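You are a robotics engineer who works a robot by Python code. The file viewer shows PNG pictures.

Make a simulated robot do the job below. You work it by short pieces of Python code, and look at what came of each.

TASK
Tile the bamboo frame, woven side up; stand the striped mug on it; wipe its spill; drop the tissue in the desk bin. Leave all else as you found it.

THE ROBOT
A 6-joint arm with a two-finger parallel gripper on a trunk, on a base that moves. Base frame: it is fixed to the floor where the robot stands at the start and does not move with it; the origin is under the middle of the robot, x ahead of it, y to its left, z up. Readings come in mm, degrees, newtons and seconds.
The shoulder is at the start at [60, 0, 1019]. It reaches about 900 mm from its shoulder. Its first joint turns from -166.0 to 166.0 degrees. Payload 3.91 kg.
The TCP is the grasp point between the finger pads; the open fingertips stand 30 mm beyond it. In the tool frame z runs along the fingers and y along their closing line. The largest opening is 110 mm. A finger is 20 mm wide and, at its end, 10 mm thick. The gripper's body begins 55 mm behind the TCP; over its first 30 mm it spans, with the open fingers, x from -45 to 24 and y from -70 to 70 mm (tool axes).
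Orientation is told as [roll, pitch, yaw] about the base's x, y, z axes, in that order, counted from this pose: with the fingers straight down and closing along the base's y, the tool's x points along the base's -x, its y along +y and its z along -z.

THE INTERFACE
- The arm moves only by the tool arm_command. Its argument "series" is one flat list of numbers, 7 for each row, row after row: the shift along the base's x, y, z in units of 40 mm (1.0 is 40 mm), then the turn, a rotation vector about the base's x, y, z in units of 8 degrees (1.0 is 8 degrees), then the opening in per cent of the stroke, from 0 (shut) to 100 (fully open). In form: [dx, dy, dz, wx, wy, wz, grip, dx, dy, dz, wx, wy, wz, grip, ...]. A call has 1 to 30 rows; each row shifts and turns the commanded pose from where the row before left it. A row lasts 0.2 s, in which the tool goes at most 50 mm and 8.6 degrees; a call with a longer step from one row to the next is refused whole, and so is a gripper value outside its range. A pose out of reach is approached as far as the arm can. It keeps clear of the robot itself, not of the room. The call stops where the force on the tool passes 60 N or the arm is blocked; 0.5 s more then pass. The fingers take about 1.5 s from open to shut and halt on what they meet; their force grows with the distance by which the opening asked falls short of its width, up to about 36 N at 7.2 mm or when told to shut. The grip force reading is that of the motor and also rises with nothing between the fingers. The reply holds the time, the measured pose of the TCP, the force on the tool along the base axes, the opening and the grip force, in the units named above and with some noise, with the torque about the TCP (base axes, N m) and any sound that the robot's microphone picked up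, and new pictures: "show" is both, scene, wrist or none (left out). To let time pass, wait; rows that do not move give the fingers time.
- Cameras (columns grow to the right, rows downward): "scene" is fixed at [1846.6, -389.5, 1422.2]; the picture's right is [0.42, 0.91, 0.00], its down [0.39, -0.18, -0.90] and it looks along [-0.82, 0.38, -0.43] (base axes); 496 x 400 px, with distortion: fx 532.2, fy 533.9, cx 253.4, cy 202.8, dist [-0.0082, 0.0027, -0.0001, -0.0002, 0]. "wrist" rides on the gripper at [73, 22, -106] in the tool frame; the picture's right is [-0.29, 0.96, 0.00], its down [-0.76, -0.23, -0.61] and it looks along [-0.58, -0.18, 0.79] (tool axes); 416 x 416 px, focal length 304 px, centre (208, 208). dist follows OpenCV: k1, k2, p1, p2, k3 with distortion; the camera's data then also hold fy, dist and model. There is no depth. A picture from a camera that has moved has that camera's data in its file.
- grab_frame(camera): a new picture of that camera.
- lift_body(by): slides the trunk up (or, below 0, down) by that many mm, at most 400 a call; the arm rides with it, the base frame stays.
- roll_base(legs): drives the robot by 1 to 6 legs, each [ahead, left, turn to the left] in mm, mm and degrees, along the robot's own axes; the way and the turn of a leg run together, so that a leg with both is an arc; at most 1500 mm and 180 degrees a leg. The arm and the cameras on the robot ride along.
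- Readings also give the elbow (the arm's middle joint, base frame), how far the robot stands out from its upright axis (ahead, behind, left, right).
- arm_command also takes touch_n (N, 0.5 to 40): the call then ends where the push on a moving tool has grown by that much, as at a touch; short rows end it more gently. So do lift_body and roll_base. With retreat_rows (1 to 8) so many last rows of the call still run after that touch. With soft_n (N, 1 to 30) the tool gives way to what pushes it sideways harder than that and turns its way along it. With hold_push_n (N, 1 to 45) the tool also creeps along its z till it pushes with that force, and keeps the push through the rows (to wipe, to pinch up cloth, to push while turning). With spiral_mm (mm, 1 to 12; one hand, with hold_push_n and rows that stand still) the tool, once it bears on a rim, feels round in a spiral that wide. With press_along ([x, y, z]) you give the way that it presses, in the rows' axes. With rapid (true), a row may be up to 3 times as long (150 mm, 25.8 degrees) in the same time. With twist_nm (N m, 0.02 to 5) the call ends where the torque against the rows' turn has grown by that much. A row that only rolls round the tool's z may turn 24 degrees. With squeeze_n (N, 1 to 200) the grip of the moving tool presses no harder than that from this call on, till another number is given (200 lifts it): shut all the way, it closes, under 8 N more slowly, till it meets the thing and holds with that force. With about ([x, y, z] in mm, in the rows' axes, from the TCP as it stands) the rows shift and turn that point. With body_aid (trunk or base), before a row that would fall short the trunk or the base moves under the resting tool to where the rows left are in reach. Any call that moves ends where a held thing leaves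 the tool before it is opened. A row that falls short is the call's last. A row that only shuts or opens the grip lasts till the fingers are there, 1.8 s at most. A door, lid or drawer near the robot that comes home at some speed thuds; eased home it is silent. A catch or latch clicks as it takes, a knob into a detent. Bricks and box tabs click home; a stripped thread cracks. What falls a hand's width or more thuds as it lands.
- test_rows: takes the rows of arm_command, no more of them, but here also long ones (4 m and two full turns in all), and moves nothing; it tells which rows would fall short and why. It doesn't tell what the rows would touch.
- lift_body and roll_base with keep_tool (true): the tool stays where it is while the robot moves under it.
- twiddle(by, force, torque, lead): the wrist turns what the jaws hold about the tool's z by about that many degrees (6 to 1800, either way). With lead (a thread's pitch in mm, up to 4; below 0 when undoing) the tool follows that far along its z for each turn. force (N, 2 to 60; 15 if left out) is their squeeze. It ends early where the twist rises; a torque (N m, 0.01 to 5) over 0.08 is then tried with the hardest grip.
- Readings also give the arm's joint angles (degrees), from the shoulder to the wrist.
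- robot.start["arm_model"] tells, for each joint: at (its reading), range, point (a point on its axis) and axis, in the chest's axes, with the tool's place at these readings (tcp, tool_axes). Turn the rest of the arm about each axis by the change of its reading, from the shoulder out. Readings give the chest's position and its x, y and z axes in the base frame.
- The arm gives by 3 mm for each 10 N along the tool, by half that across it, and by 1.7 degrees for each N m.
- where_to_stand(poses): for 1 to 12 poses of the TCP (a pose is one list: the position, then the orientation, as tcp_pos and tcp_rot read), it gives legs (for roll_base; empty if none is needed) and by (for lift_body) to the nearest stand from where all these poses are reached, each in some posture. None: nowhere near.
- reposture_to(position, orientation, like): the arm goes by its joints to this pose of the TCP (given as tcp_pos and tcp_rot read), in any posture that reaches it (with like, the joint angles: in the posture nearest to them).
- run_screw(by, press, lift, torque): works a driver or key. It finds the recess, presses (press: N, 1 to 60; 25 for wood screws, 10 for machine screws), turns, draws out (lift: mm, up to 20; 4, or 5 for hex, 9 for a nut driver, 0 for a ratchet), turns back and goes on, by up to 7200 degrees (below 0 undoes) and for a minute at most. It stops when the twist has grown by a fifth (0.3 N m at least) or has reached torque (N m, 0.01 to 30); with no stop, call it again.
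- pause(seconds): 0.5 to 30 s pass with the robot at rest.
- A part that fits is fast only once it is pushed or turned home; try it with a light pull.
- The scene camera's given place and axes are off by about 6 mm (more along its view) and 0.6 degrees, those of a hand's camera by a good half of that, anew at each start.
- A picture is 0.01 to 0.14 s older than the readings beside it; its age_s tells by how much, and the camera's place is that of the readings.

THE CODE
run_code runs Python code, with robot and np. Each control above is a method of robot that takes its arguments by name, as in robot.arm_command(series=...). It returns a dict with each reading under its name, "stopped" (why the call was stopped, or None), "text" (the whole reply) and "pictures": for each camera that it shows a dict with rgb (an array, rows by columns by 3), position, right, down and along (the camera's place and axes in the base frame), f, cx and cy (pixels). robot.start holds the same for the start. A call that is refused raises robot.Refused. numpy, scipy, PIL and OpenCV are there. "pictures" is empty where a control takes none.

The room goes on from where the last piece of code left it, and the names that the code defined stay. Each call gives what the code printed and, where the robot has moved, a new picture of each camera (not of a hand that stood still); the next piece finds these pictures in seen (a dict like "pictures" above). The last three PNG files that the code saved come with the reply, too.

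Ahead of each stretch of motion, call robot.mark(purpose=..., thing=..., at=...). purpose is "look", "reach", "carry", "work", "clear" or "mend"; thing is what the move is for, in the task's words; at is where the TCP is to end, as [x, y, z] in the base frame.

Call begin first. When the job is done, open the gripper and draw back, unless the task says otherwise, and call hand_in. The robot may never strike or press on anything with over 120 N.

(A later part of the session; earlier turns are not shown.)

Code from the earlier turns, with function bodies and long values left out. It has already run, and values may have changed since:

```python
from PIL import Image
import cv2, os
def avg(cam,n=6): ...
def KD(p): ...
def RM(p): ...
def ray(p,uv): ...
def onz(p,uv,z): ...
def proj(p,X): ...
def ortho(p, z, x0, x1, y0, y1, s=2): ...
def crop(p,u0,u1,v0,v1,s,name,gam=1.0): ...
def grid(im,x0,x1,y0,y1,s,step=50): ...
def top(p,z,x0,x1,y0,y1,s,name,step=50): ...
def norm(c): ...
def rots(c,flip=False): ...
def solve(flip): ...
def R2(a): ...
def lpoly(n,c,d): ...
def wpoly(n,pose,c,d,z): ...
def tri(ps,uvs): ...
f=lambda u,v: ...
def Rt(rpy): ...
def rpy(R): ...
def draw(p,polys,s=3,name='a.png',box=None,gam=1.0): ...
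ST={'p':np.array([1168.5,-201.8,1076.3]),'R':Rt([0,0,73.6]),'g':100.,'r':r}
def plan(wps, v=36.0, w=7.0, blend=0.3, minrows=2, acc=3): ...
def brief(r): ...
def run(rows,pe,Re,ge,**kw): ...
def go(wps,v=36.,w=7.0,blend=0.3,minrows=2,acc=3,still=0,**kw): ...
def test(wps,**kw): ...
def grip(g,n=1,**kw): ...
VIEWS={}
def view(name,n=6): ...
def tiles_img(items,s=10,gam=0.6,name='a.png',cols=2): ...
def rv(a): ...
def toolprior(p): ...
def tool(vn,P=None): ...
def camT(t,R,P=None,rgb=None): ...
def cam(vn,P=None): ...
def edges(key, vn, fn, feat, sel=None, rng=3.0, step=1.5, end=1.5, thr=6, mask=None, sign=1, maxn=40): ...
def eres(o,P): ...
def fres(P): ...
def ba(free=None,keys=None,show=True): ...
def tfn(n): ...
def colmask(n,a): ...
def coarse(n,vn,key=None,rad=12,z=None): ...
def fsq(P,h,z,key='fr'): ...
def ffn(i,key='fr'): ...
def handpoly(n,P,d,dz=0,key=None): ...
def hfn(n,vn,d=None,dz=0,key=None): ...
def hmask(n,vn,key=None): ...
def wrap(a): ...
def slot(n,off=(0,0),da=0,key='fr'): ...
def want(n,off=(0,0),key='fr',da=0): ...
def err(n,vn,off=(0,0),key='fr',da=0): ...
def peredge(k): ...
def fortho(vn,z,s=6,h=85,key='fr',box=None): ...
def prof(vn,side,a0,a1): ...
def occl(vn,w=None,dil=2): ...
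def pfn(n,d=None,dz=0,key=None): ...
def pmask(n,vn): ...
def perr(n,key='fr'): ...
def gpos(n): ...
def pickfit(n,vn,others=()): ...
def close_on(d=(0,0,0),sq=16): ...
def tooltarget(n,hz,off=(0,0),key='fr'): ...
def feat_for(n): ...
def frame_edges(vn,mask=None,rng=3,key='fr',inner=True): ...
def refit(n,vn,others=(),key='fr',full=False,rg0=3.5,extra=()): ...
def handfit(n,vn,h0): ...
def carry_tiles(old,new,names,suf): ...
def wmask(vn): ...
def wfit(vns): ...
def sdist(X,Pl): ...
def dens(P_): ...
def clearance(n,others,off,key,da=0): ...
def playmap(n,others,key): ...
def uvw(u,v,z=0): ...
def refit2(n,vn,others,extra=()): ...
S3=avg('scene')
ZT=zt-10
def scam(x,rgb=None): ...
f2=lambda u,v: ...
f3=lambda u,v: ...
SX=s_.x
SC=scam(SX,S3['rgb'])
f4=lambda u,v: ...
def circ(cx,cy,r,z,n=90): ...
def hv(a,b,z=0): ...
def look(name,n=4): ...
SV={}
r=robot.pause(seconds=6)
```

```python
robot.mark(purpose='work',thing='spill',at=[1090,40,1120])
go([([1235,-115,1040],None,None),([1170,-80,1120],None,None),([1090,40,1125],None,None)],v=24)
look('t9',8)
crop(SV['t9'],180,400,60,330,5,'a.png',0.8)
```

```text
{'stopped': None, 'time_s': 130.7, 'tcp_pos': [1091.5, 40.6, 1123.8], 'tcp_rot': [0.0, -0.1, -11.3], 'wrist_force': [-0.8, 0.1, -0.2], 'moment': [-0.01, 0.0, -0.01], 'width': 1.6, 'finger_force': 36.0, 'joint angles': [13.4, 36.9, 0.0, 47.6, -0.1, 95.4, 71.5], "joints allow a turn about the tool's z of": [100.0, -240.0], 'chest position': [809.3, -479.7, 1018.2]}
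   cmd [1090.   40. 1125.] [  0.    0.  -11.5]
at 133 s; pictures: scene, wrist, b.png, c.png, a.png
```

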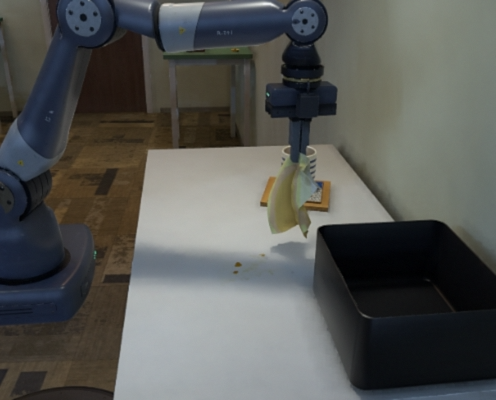

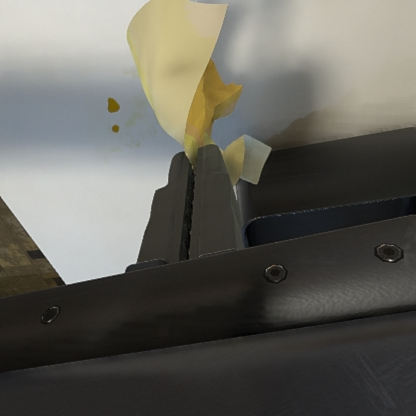

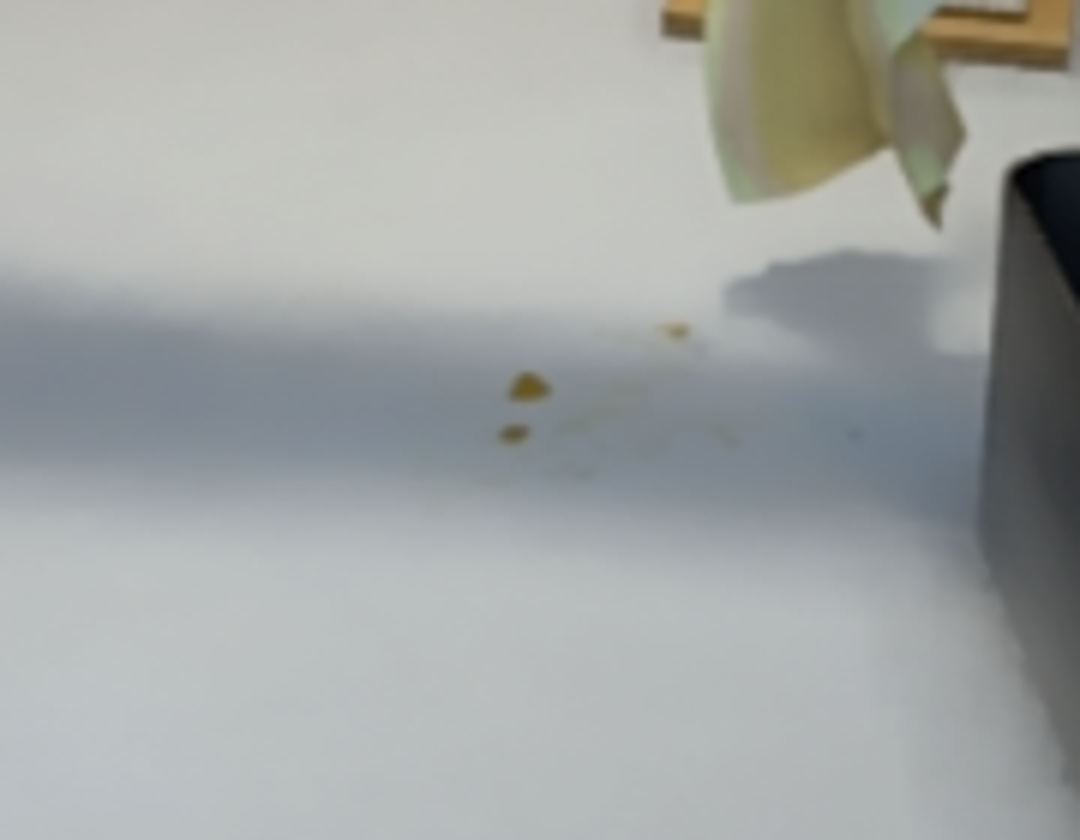

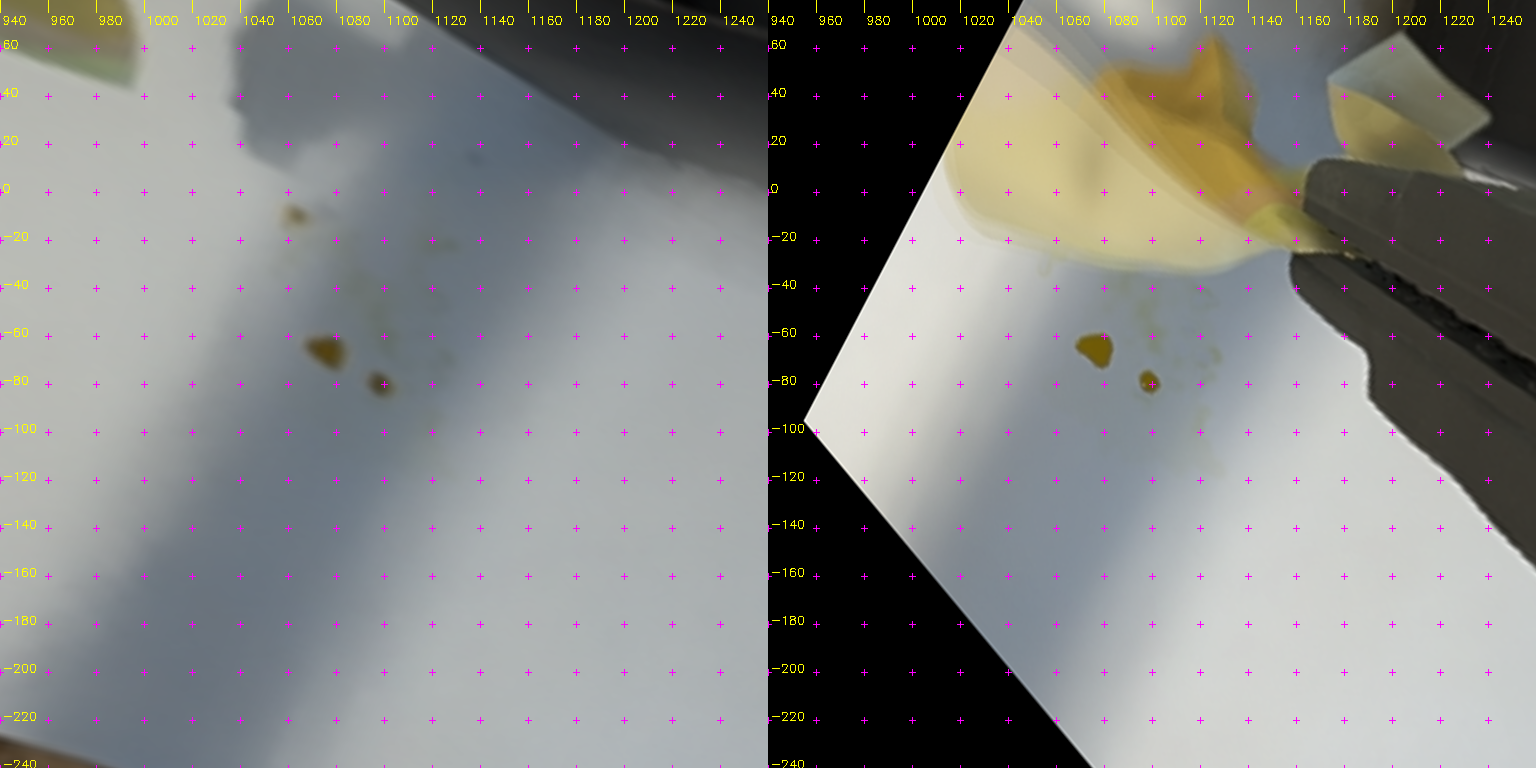

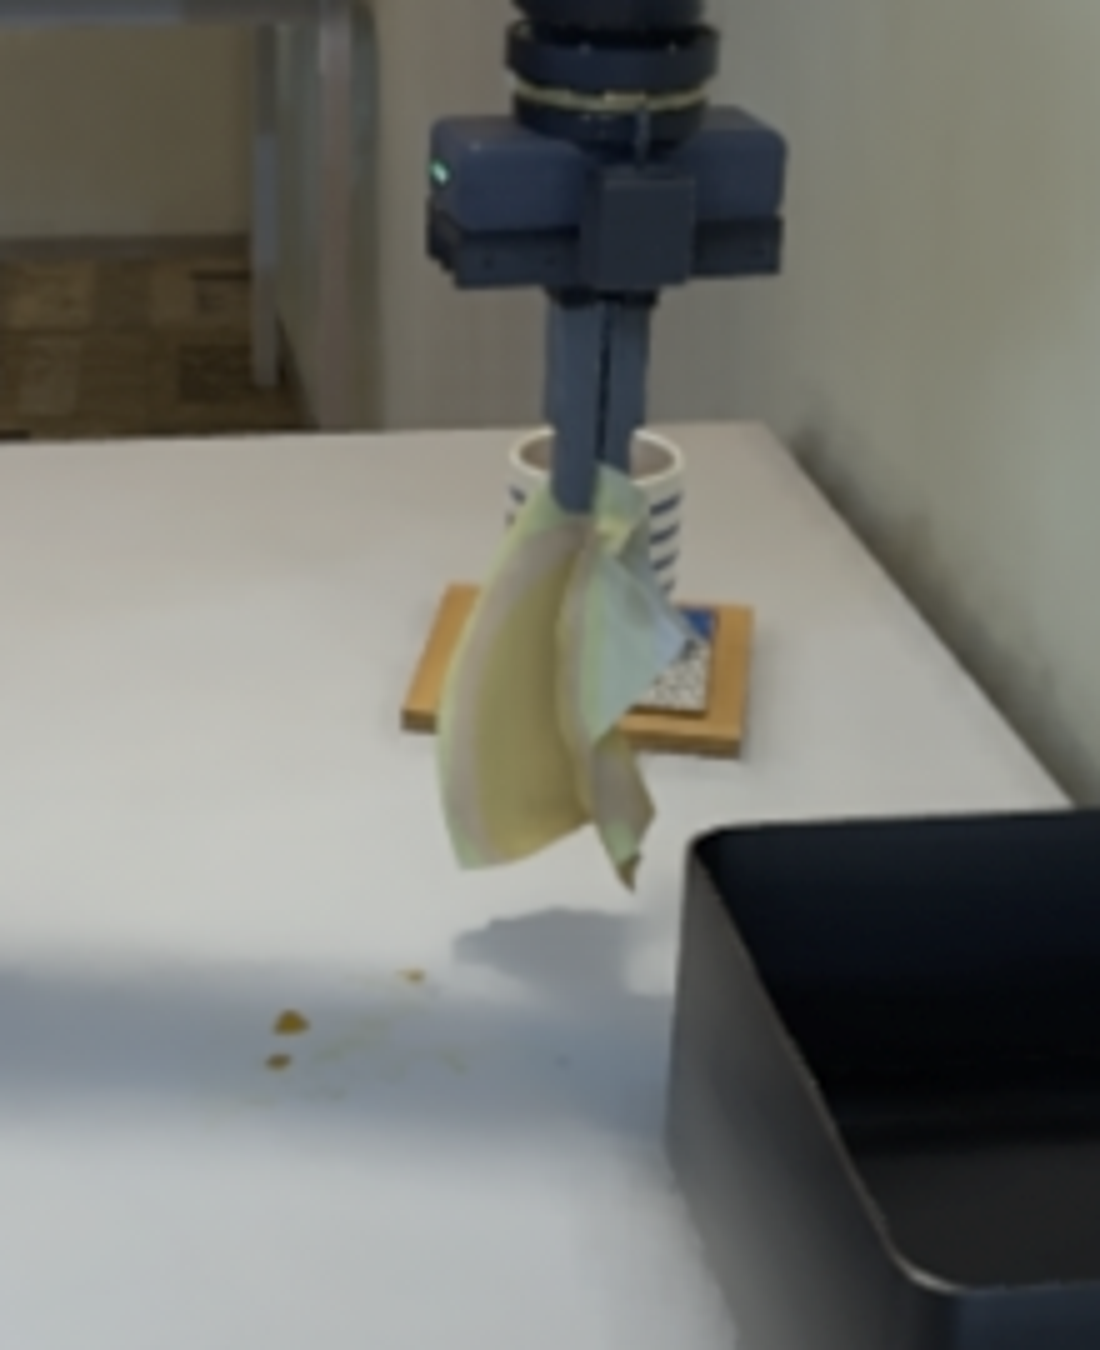

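```python
robot.mark(purpose='work',thing='spill',at=[1088,-135,934])
go([([1092,30,1085],None,None),([1090,-50,1010],None,None),([1088,-135,934],None,None)],v=18,still=12)
look('t10')
```

```text
{'stopped': None, 'time_s': 139.0, 'tcp_pos': [1087.8, -136.1, 933.4], 'tcp_rot': [0.0, -0.1, -11.3], 'wrist_force': [0.6, 0.5, 0.9], 'mean force': [0.13, 0.33, 0.74], 'moment': [0.03, 0.0, -0.02], 'width': 1.6, 'finger_force': 36.3, 'joint angles': [26.0, 25.9, 0.0, 99.6, 0.0, 54.3, 58.9], "joints allow a turn about the tool's z of": [110.0, -230.0], 'chest position': [809.2, -480.0, 1018.2]}
   cmd [1088. -135.  934.] [  0.    0.  -11.5]
at 139 s; pictures: scene, wrist, b.png, c.png
```

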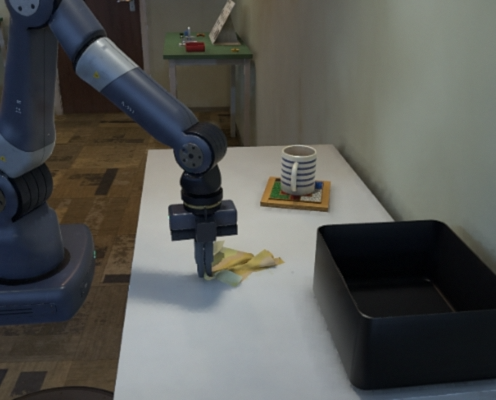

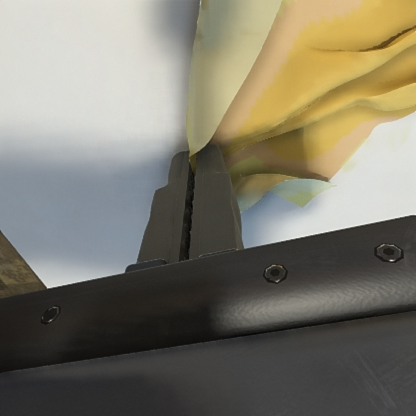

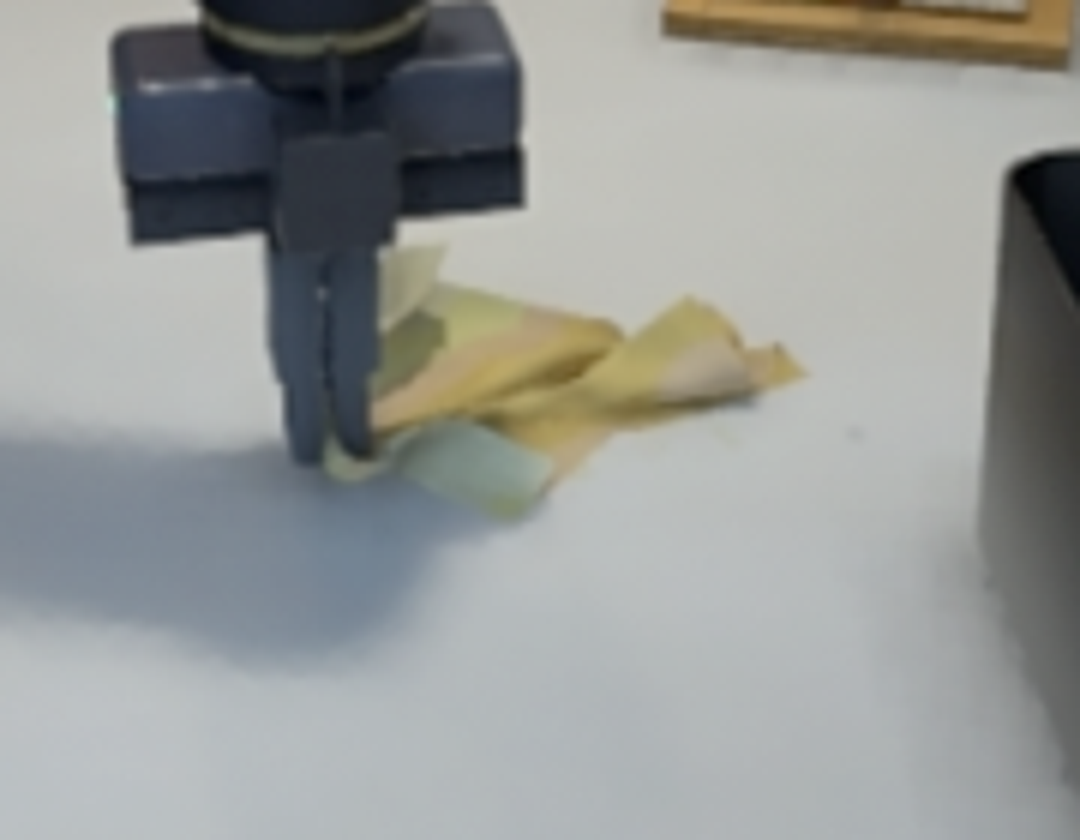

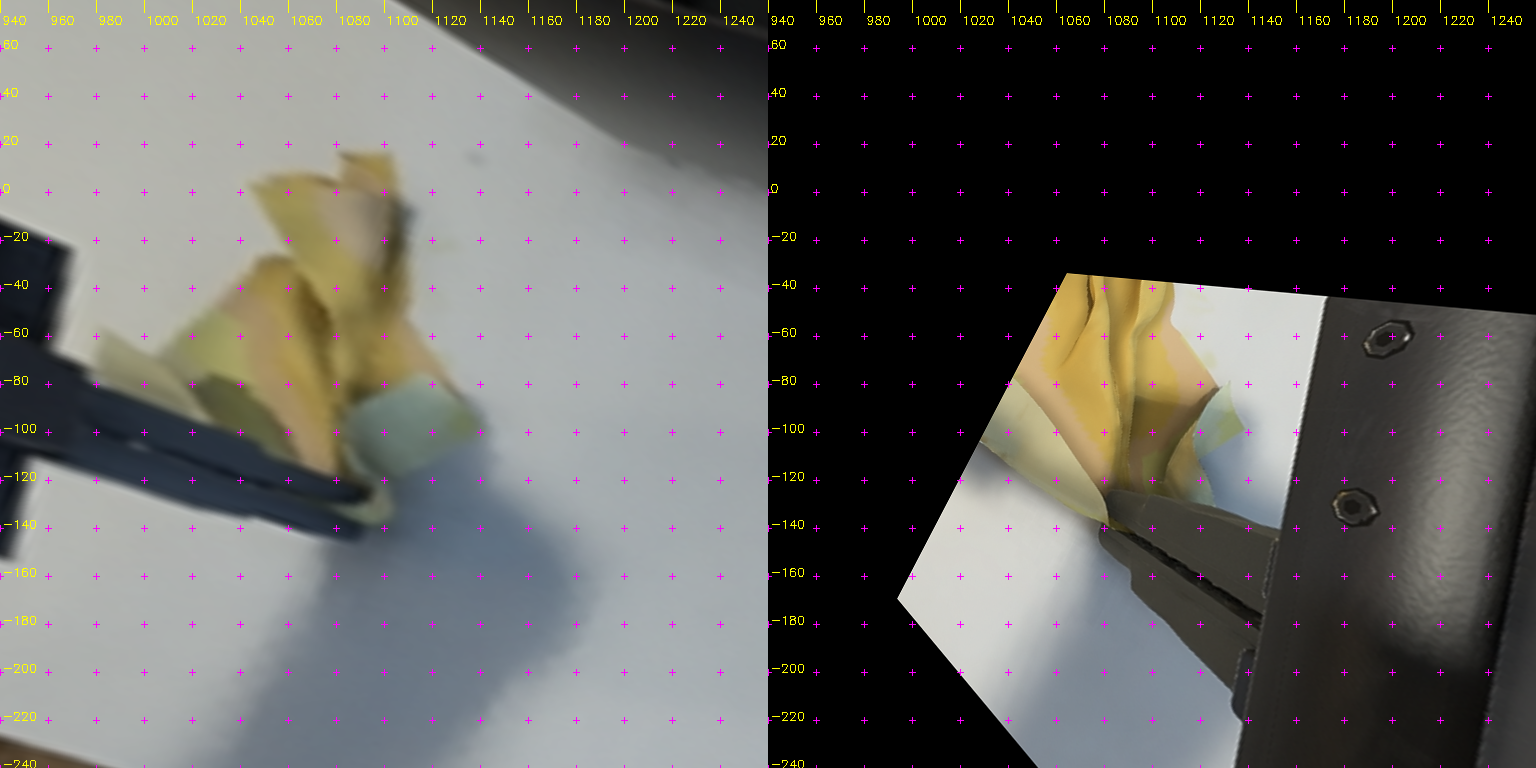

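```python
robot.mark(purpose='work',thing='spill',at=[1208,-222,934])
wp=[([1125,-105,934],None,None),([1180,-105,934],None,None),([1208,-160,934],None,None),([1208,-222,934],None,None)]
print(len(plan(wp,v=8.2)[0]))
go(wp,v=8.2)
look('t11',8)
```

```text
30
{'stopped': None, 'time_s': 145.3, 'tcp_pos': [1208.1, -222.4, 933.9], 'tcp_rot': [0.0, 0.0, -11.3], 'wrist_force': [-0.1, 0.6, 0.7], 'moment': [-0.01, 0.04, -0.03], 'width': 1.6, 'finger_force': 36.1, 'joint angles': [46.0, 31.4, 0.0, 91.0, 0.0, 57.5, 38.9], "joints allow a turn about the tool's z of": [130.0, -210.0], 'chest position': [809.6, -480.2, 1018.1]}
   cmd [1208. -222.  934.] [  0.    0.  -11.5]
at 145 s; pictures: scene, wrist, b.png, c.png
```

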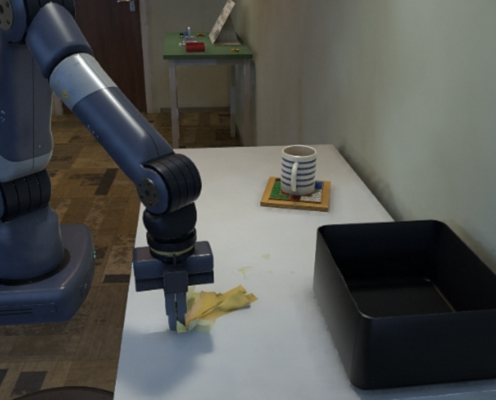

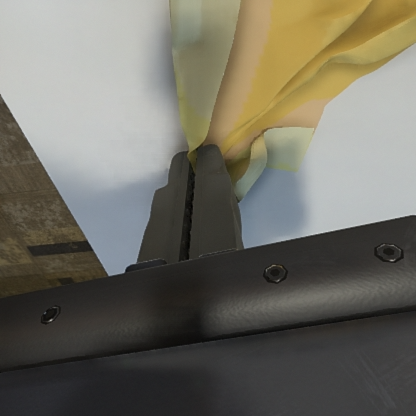

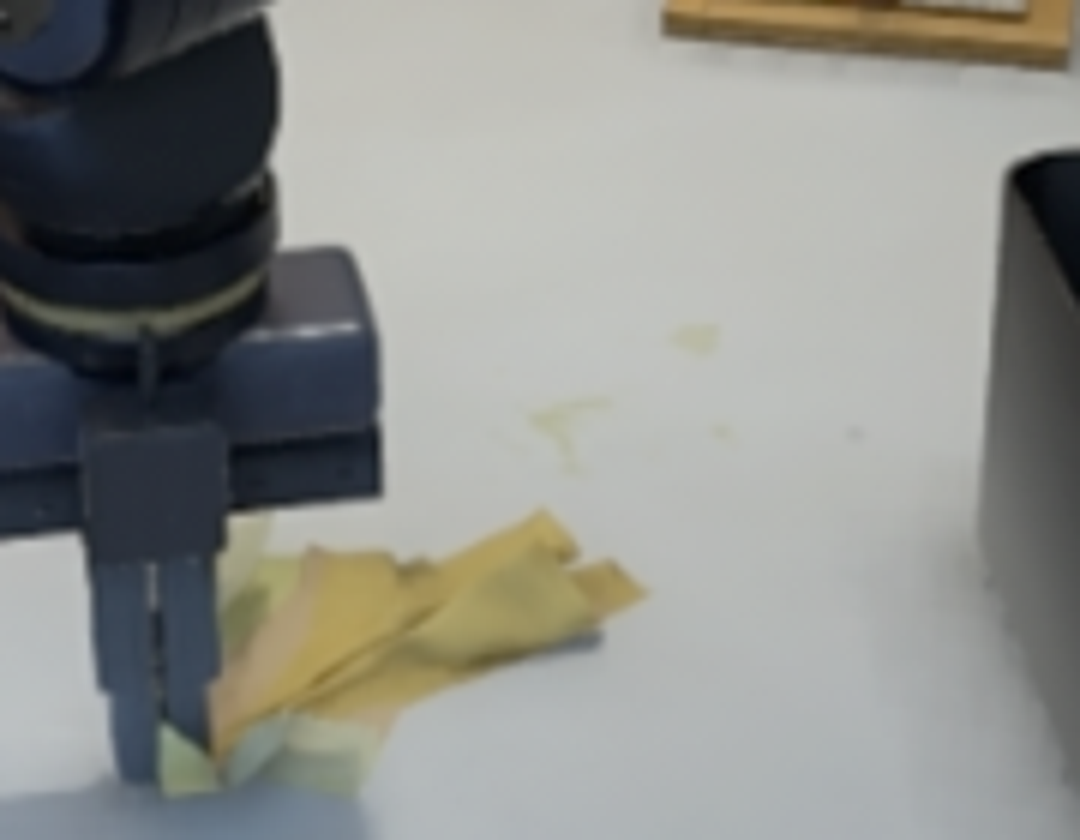

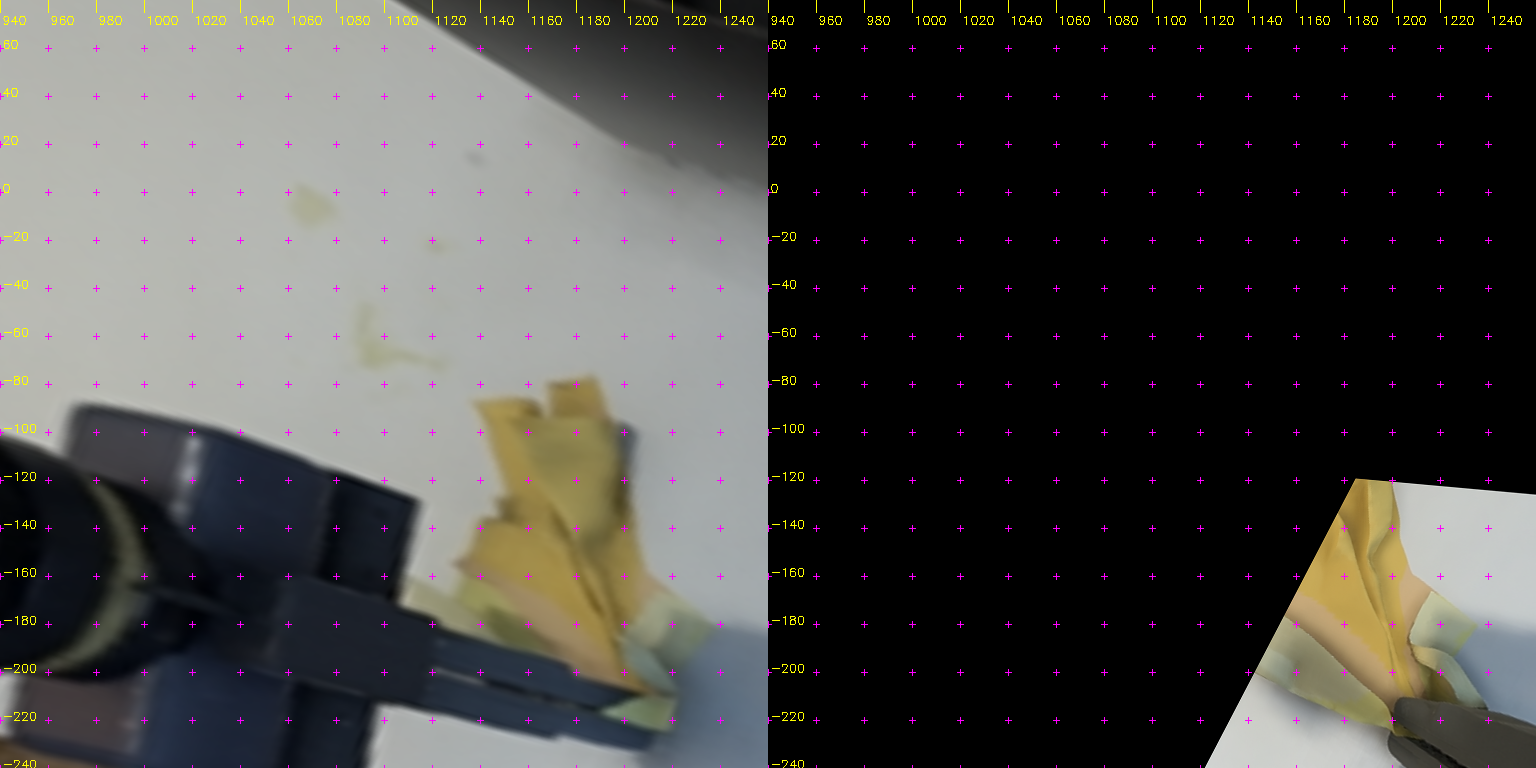

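```python
robot.mark(purpose='work',thing='spill',at=[1040,135,934])
wp=[([1150,-215,935],[0,0,-35],None),([1108,-160,935],[0,0,-60],None),([1099,-92,934],[0,0,-72],None)]
test(wp+[([1040,135,934],None,None)])
go(wp,v=16)
Rk=ST['R'].copy()
r=go([([1093,-55,934],None,None),([1068,-2,934],None,None),([1063,14,934],None,None)],v=5,hold_push_n=3)
ST['R']=Rk
go([([1060,30,935],None,None),([1040,135,935],None,None)],v=5)
look('t12',8)
```

```text
18 every row is in reach
{'stopped': None, 'time_s': 148.7, 'tcp_pos': [1099.7, -92.6, 933.7], 'tcp_rot': [-0.1, -0.1, -71.8], 'wrist_force': [-0.4, -0.6, 0.5], 'moment': [-0.04, 0.01, 0.03], 'width': 1.6, 'finger_force': 36.0, 'joint angles': [23.4, 31.1, 0.0, 91.5, 0.0, 57.5, 122.0], "joints allow a turn about the tool's z of": [50.0, -290.0], 'chest position': [809.3, -479.9, 1018.2]}
   cmd [1099.  -92.  934.] [  0.   0. -72.]
{'stopped': None, 'time_s': 154.2, 'tcp_pos': [1063.1, 12.8, 932.4], 'tcp_rot': [-0.1, -0.2, -71.8], 'wrist_force': [0.7, -0.9, 2.3], 'moment': [-0.05, 0.0, 0.03], 'width': 1.6, 'finger_force': 35.9, 'joint angles': [12.3, 39.8, 0.0, 77.2, 0.0, 63.2, 133.1], "joints allow a turn about the tool's z of": [40.0, -300.0], 'chest position': [809.2, -479.9, 1018.2]}
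   cmd [1063.1   12.8  932.4] [ -0.1  -0.2 -71.8]
{'stopped': None, 'time_s': 160.0, 'tcp_pos': [1040.8, 137.1, 934.2], 'tcp_rot': [-0.1, -0.2, -71.8], 'wrist_force': [0.3, -0.7, 0.0], 'moment': [-0.03, 0.01, 0.03], 'width': 1.6, 'finger_force': 35.3, 'joint angles': [4.7, 54.8, 0.0, 49.7, 0.0, 75.7, 140.7], "joints allow a turn about the tool's z of": [30.0, -310.0], 'chest position': [809.5, -479.6, 1018.4]}
   cmd [1040.  135.  935.] [  0.   0. -72.]
at 160 s; pictures: scene, wrist, b.png, c.png
```

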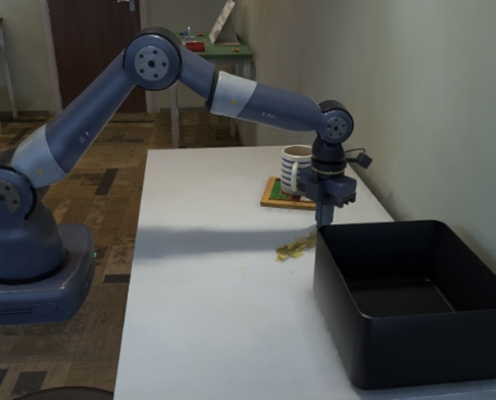

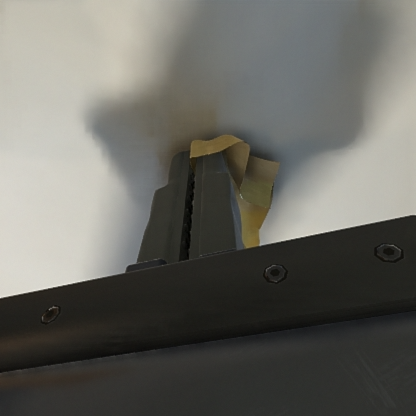

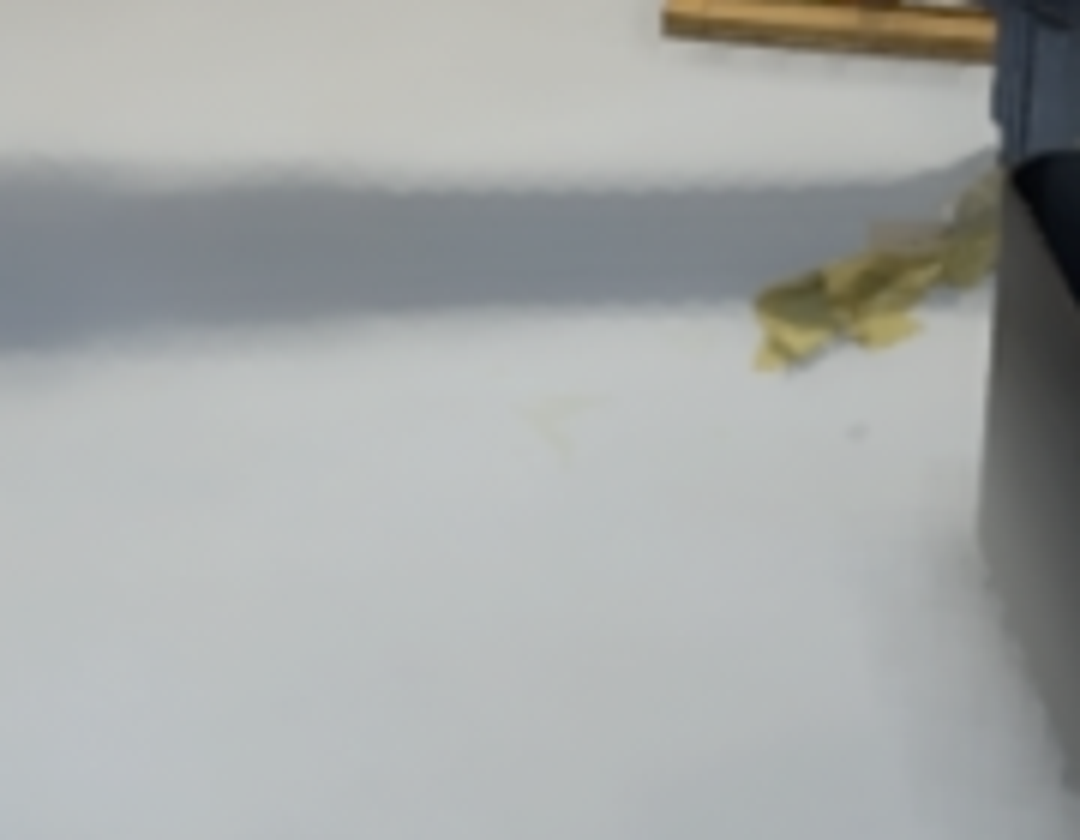

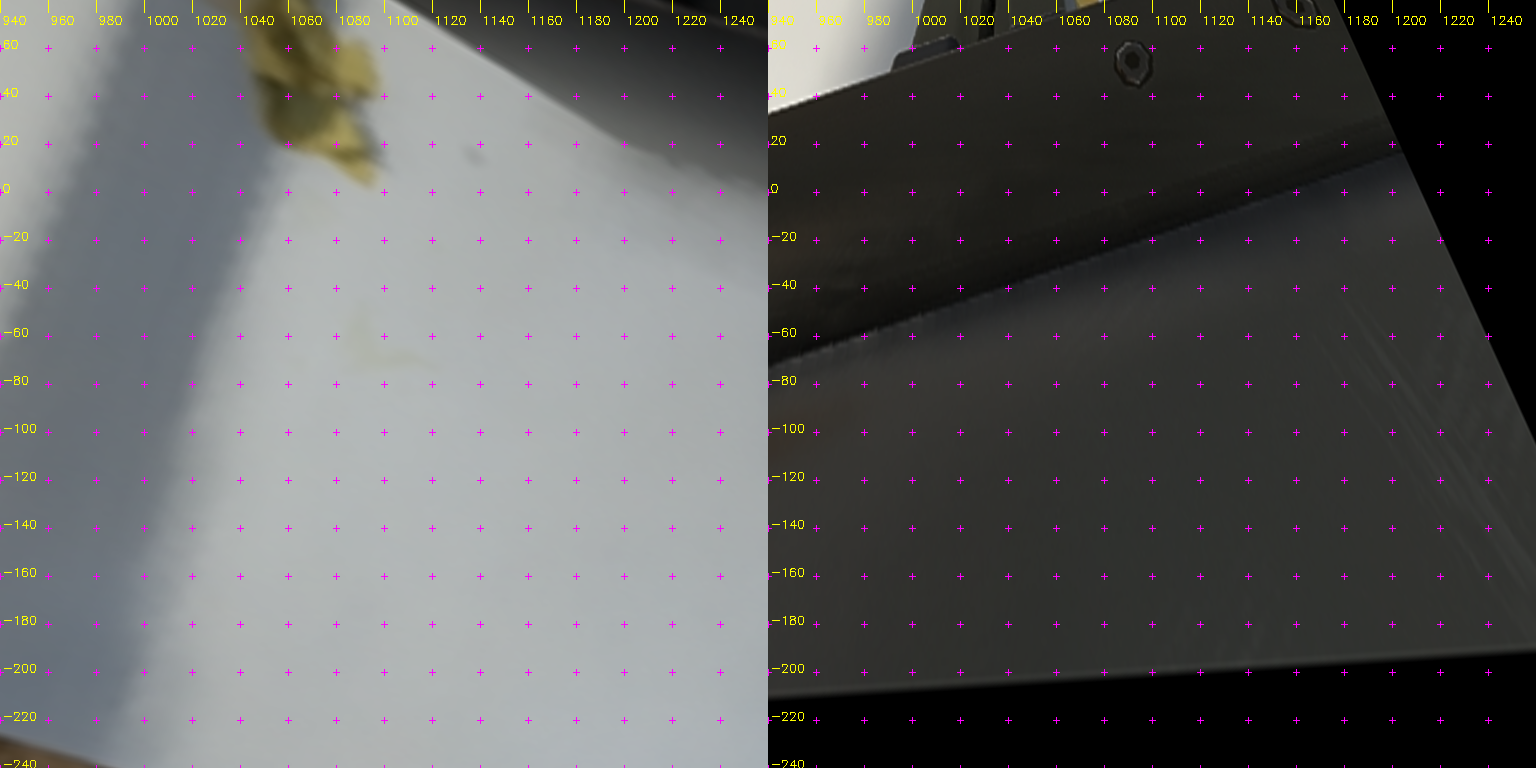

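```python
S12=avg('scene',16)
from scipy.ndimage import gaussian_filter
ims=[]
for s in(S3,SV['t9'],SV['t11'],S12):
    a=ortho(scam(SX,s['rgb']),ZT,1000,1260,-240,60,1.5).astype(float)+1
    y=np.log((a[...,0]+a[...,1])/2/a[...,2])
    bg=cv2.medianBlur(np.clip(y*400+128,0,255).astype(np.uint8),81).astype(float); y=y-(bg-128)/400
    roi=y[int((60-25)*1.5):int((60+110)*1.5),int(50*1.5):int(150*1.5)] if s is not S12 else y[int((60+3)*1.5):int((60+110)*1.5),int(50*1.5):int(150*1.5)]
    print('stain sum',round(roi[roi>0.02].sum()/2.25,1),'area',round((roi>0.02).sum()/2.25),'peak',roi.max().round(3))
    ims.append(np.clip(128+y*1200,0,255).astype(np.uint8))
Image.fromarray(np.hstack(ims)).save('a.png')
a=S12['rgb'][235:300,215:315].astype(float); Image.fromarray(cv2.resize(np.clip((a-130)*4,0,255).astype(np.uint8),None,fx=12,fy=12,interpolation=cv2.INTER_CUBIC)).save('b.png')
```

```text
stain sum 6115.4 area 4692 peak 4.552
stain sum 224.9 area 2226 peak 1.552
stain sum 177.3 area 1629 peak 0.618
stain sum 20.3 area 620 peak 0.056
at 160 s; pictures: a.png, b.png
```

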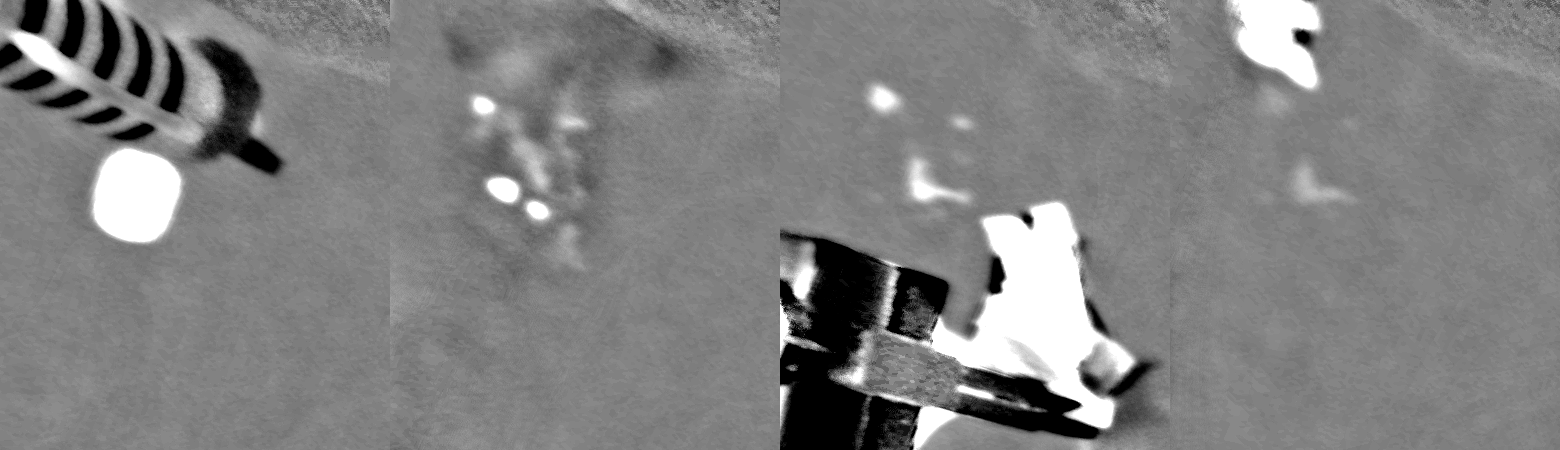

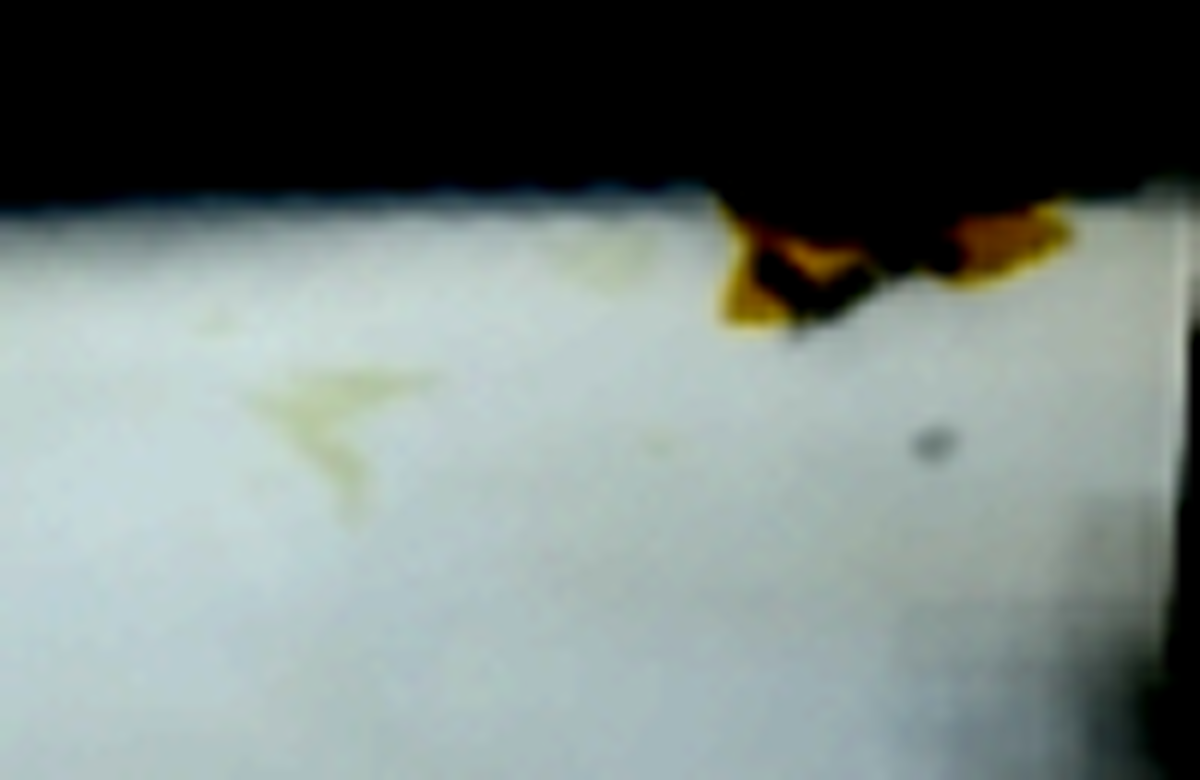

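```python
HP=np.array([(x,y,z) for x in(-24,24) for y in(-74,-40,0,40,74) for z in(-55,-75,-100)]+[(-47,y,z) for y in(-22,22) for z in(-55,-80,-105)]+[(73+a,22+b,-110+c) for a in(-15,28) for b in(-22,22) for c in(-22,18)]+[(x,y,z) for x in(-12,12) for y in(-18,18) for z in(30,0,-50)],float)
BIN=np.array([[1178,22],[1420,-50],[1488,172],[1245,245]],np.float32)
def binclear(wps,**kw):
    rows=plan(wps,**kw)[0]; p=ST['p'].copy(); R=ST['R'].copy(); out=[]
    for row in rows:
        p=p+np.array(row[:3])*40; R=rv(np.array(row[3:6])*8)@R; X=p+HP@R.T
        d=np.abs(sdist(X[:,:2],BIN)); out.append(np.hypot(d,np.maximum(X[:,2]-1014,0)).min())
    return np.round(out)
wpA=[([1075,112,942],[0,-10,-25],None),([1112,60,938],[0,-20,0],None),([1130,24,935.3],[0,-22,5],None)]
wpB=[([1130,6,935.3],None,None),([1113,-25,935.3],None,None),([1088,-68,935.3],None,None),([1040,-175,936],[0,-22,35],None)]
print(binclear(wpA+wpB,v=10)); test(wpA+wpB,v=30)
wpC=[([1075,-130,1120],[0,-30,42],None),([1140,-90,1235],[0,-40,45],None),([1318,78,1235],[0,-45,45],None),([1318,78,1075],[0,-32,45],None)]
rows=plan(wpA+wpB+wpC,v=70,w=15)[0]; print(len(rows),robot.test_rows(series=[float(x) for row in rows for x in row])['text']); print(binclear(wpA+wpB+wpC,v=30))
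```

```text
[ 90.  89.  89.  89.  91.  91.  87.  83.  79.  75.  68.  61.  54.  47.
  40.  34.  30.  29.  30.  29.  30.  35.  42.  50.  58.  67.  76.  85.
  95. 104. 114. 123. 133. 142. 152. 162. 172. 182. 192. 202. 208. 212.]
22 every row is in reach
22 every row is in reach
[ 90.  89.  89.  89.  91.  91.  87.  82.  76.  66.  54.  40.  29.  30.
  49.  75. 102. 128. 155. 178. 194. 200. 196. 187. 179. 174. 173. 175.
 180. 188. 197. 201. 201. 198. 193. 191. 191. 193. 196. 195. 187. 172.
 151. 128. 109.  94.  86.]
at 160 s; pictures: scene, wrist
```

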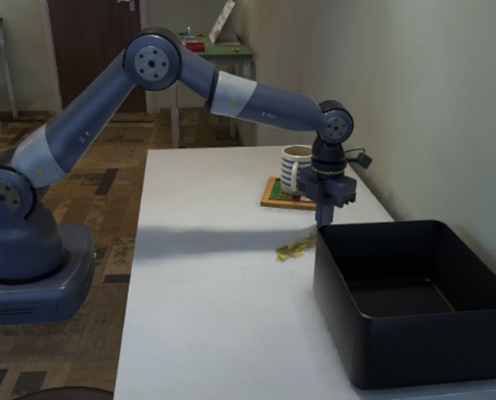

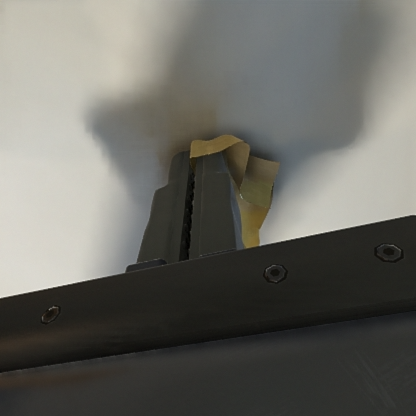

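```python
robot.mark(purpose='work',thing='spill',at=[1040,-175,936])
r=go(wpA,v=16)
if not r['stopped']:
    Rk=ST['R'].copy()
    r=go(wpB[:3]+[([1083,-80,935.3],None,None)],v=5,hold_push_n=3); ST['R']=Rk
    if not r['stopped']: r=go([([1077,-93,936],None,None),wpB[3]],v=4.5)
look('t13',8)
def stain(s):
    a=ortho(scam(SX,s['rgb']),ZT,960,1260,-240,160,2).astype(float)+1
    y=np.log((a[...,0]+a[...,1])/2/a[...,2]); bg=cv2.medianBlur(np.clip(y*400+128,0,255).astype(np.uint8),101).astype(float); y=y-(bg-128)/400
    g=np.repeat(np.clip(128+y*1200,0,255).astype(np.uint8)[...,None],3,2)
    Image.fromarray(np.hstack([grid(g,960,1260,-240,160,2),grid(np.clip((a-110)*3,0,255).astype(np.uint8),960,1260,-240,160,2)])).save('c.png')
stain(SV['t13'])
```

```text
{'stopped': None, 'time_s': 163.5, 'tcp_pos': [1130.3, 23.7, 933.0], 'tcp_rot': [0.1, -21.9, 5.0], 'wrist_force': [0.1, 0.8, 2.0], 'moment': [0.01, 0.01, -0.04], 'width': 1.6, 'finger_force': 35.5, 'joint angles': [11.1, 40.8, 0.0, 78.3, -23.7, 51.1, 70.9], "joints allow a turn about the tool's z of": [100.0, -240.0], 'chest position': [809.5, -480.0, 1018.4]}
   cmd [1130.    24.   935.3] [  0. -22.   5.]
{'stopped': None, 'time_s': 169.3, 'tcp_pos': [1084.8, -79.8, 933.9], 'tcp_rot': [0.2, -22.0, 4.8], 'wrist_force': [0.6, 1.9, 5.6], 'moment': [0.09, -0.04, -0.03], 'width': 1.6, 'finger_force': 35.4, 'joint angles': [12.2, 26.9, 0.0, 101.7, -27.6, 41.9, 75.6], "joints allow a turn about the tool's z of": [90.0, -240.0], 'chest position': [808.8, -478.3, 1018.8]}
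   cmd [1084.8  -79.8  933.9] [  0.2 -22.    4.8]
{'stopped': None, 'time_s': 174.9, 'tcp_pos': [1041.0, -174.9, 933.8], 'tcp_rot': [-0.2, -22.2, 35.5], 'wrist_force': [-0.1, -0.6, 1.0], 'moment': [0.04, 0.01, -0.06], 'width': 1.6, 'finger_force': 36.2, 'joint angles': [20.3, 10.4, 0.0, 124.5, -16.4, 24.8, 31.6], "joints allow a turn about the tool's z of": [140.0, -200.0], 'chest position': [808.8, -478.6, 1018.8]}
   cmd [1040. -175.  936.] [  0. -22.  35.]
at 175 s; pictures: scene, wrist, b.png, c.png
```

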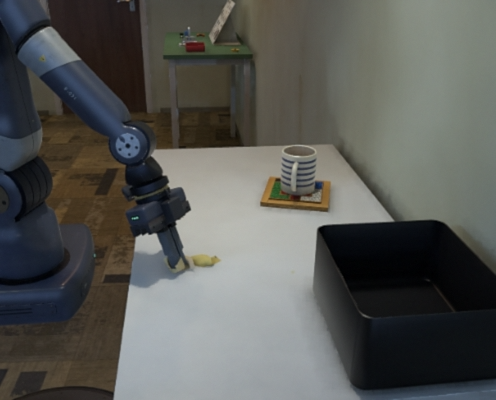

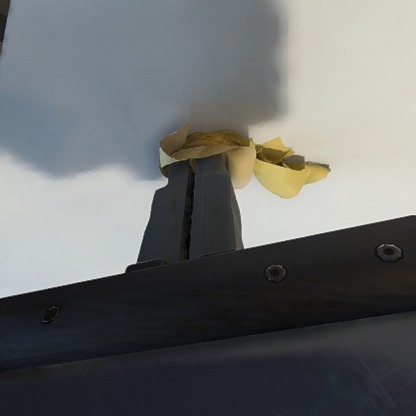

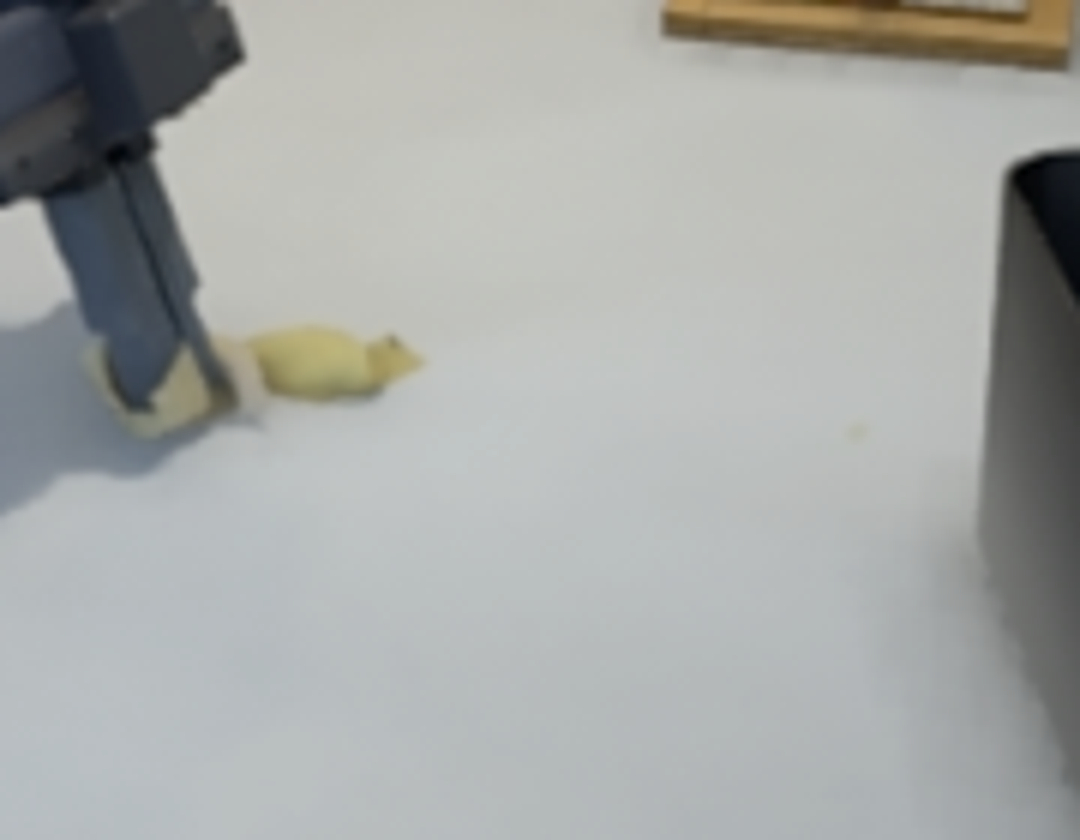

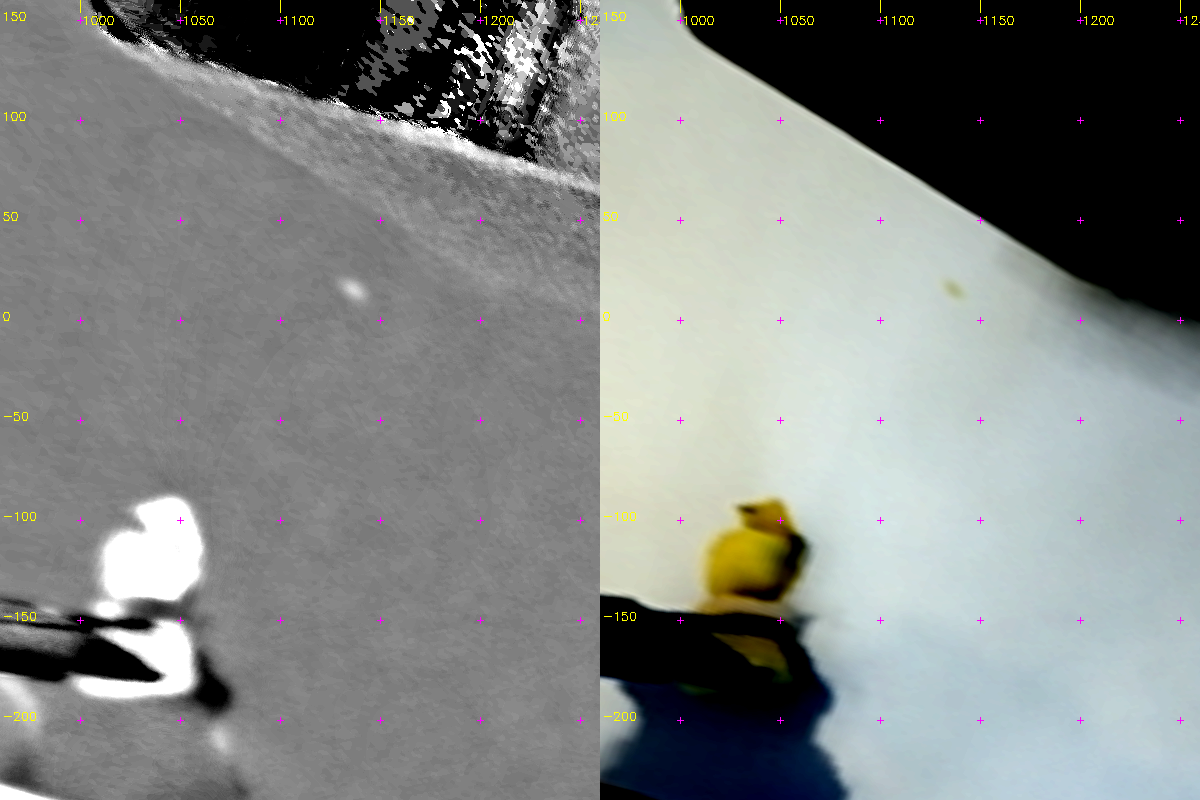

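```python
wp=[([1062,-145,1110],[0,-30,42],None),([1135,-90,1228],[0,-38,45],None),([1300,65,1228],[0,-42,45],None),([1316,80,1165],[0,-36,45],None)]
test(wp,v=32); print(binclear(wp,v=32))
robot.mark(purpose='carry',thing='tissue',at=[1318,82,1075])
go(wp,v=32,acc=4)
view('b1',3); s=avg('scene',3); crop(s,250,496,0,400,3,'a.png',0.7); crop(VIEWS['b1'],0,416,0,300,3,'b.png',0.7)
```

```text
22 every row is in reach
[210. 207. 200. 193. 188. 184. 183. 185. 188. 194. 197. 196. 192. 187.
 184. 183. 185. 191. 190. 172. 158. 152.]
{'stopped': None, 'time_s': 180.0, 'tcp_pos': [1315.8, 78.4, 1161.0], 'tcp_rot': [-0.3, -36.2, 45.5], 'wrist_force': [0.7, -0.4, 0.4], 'moment': [-0.02, -0.02, -0.02], 'width': 1.6, 'finger_force': 35.3, 'joint angles': [27.9, 46.6, 0.0, 31.8, -0.4, 65.3, 0.3], "joints allow a turn about the tool's z of": [170.0, -170.0], 'chest position': [809.1, -480.4, 1017.4]}
   cmd [1316.   80. 1165.] [  0. -36.  45.]
at 182 s; pictures: scene, wrist, a.png, b.png
```

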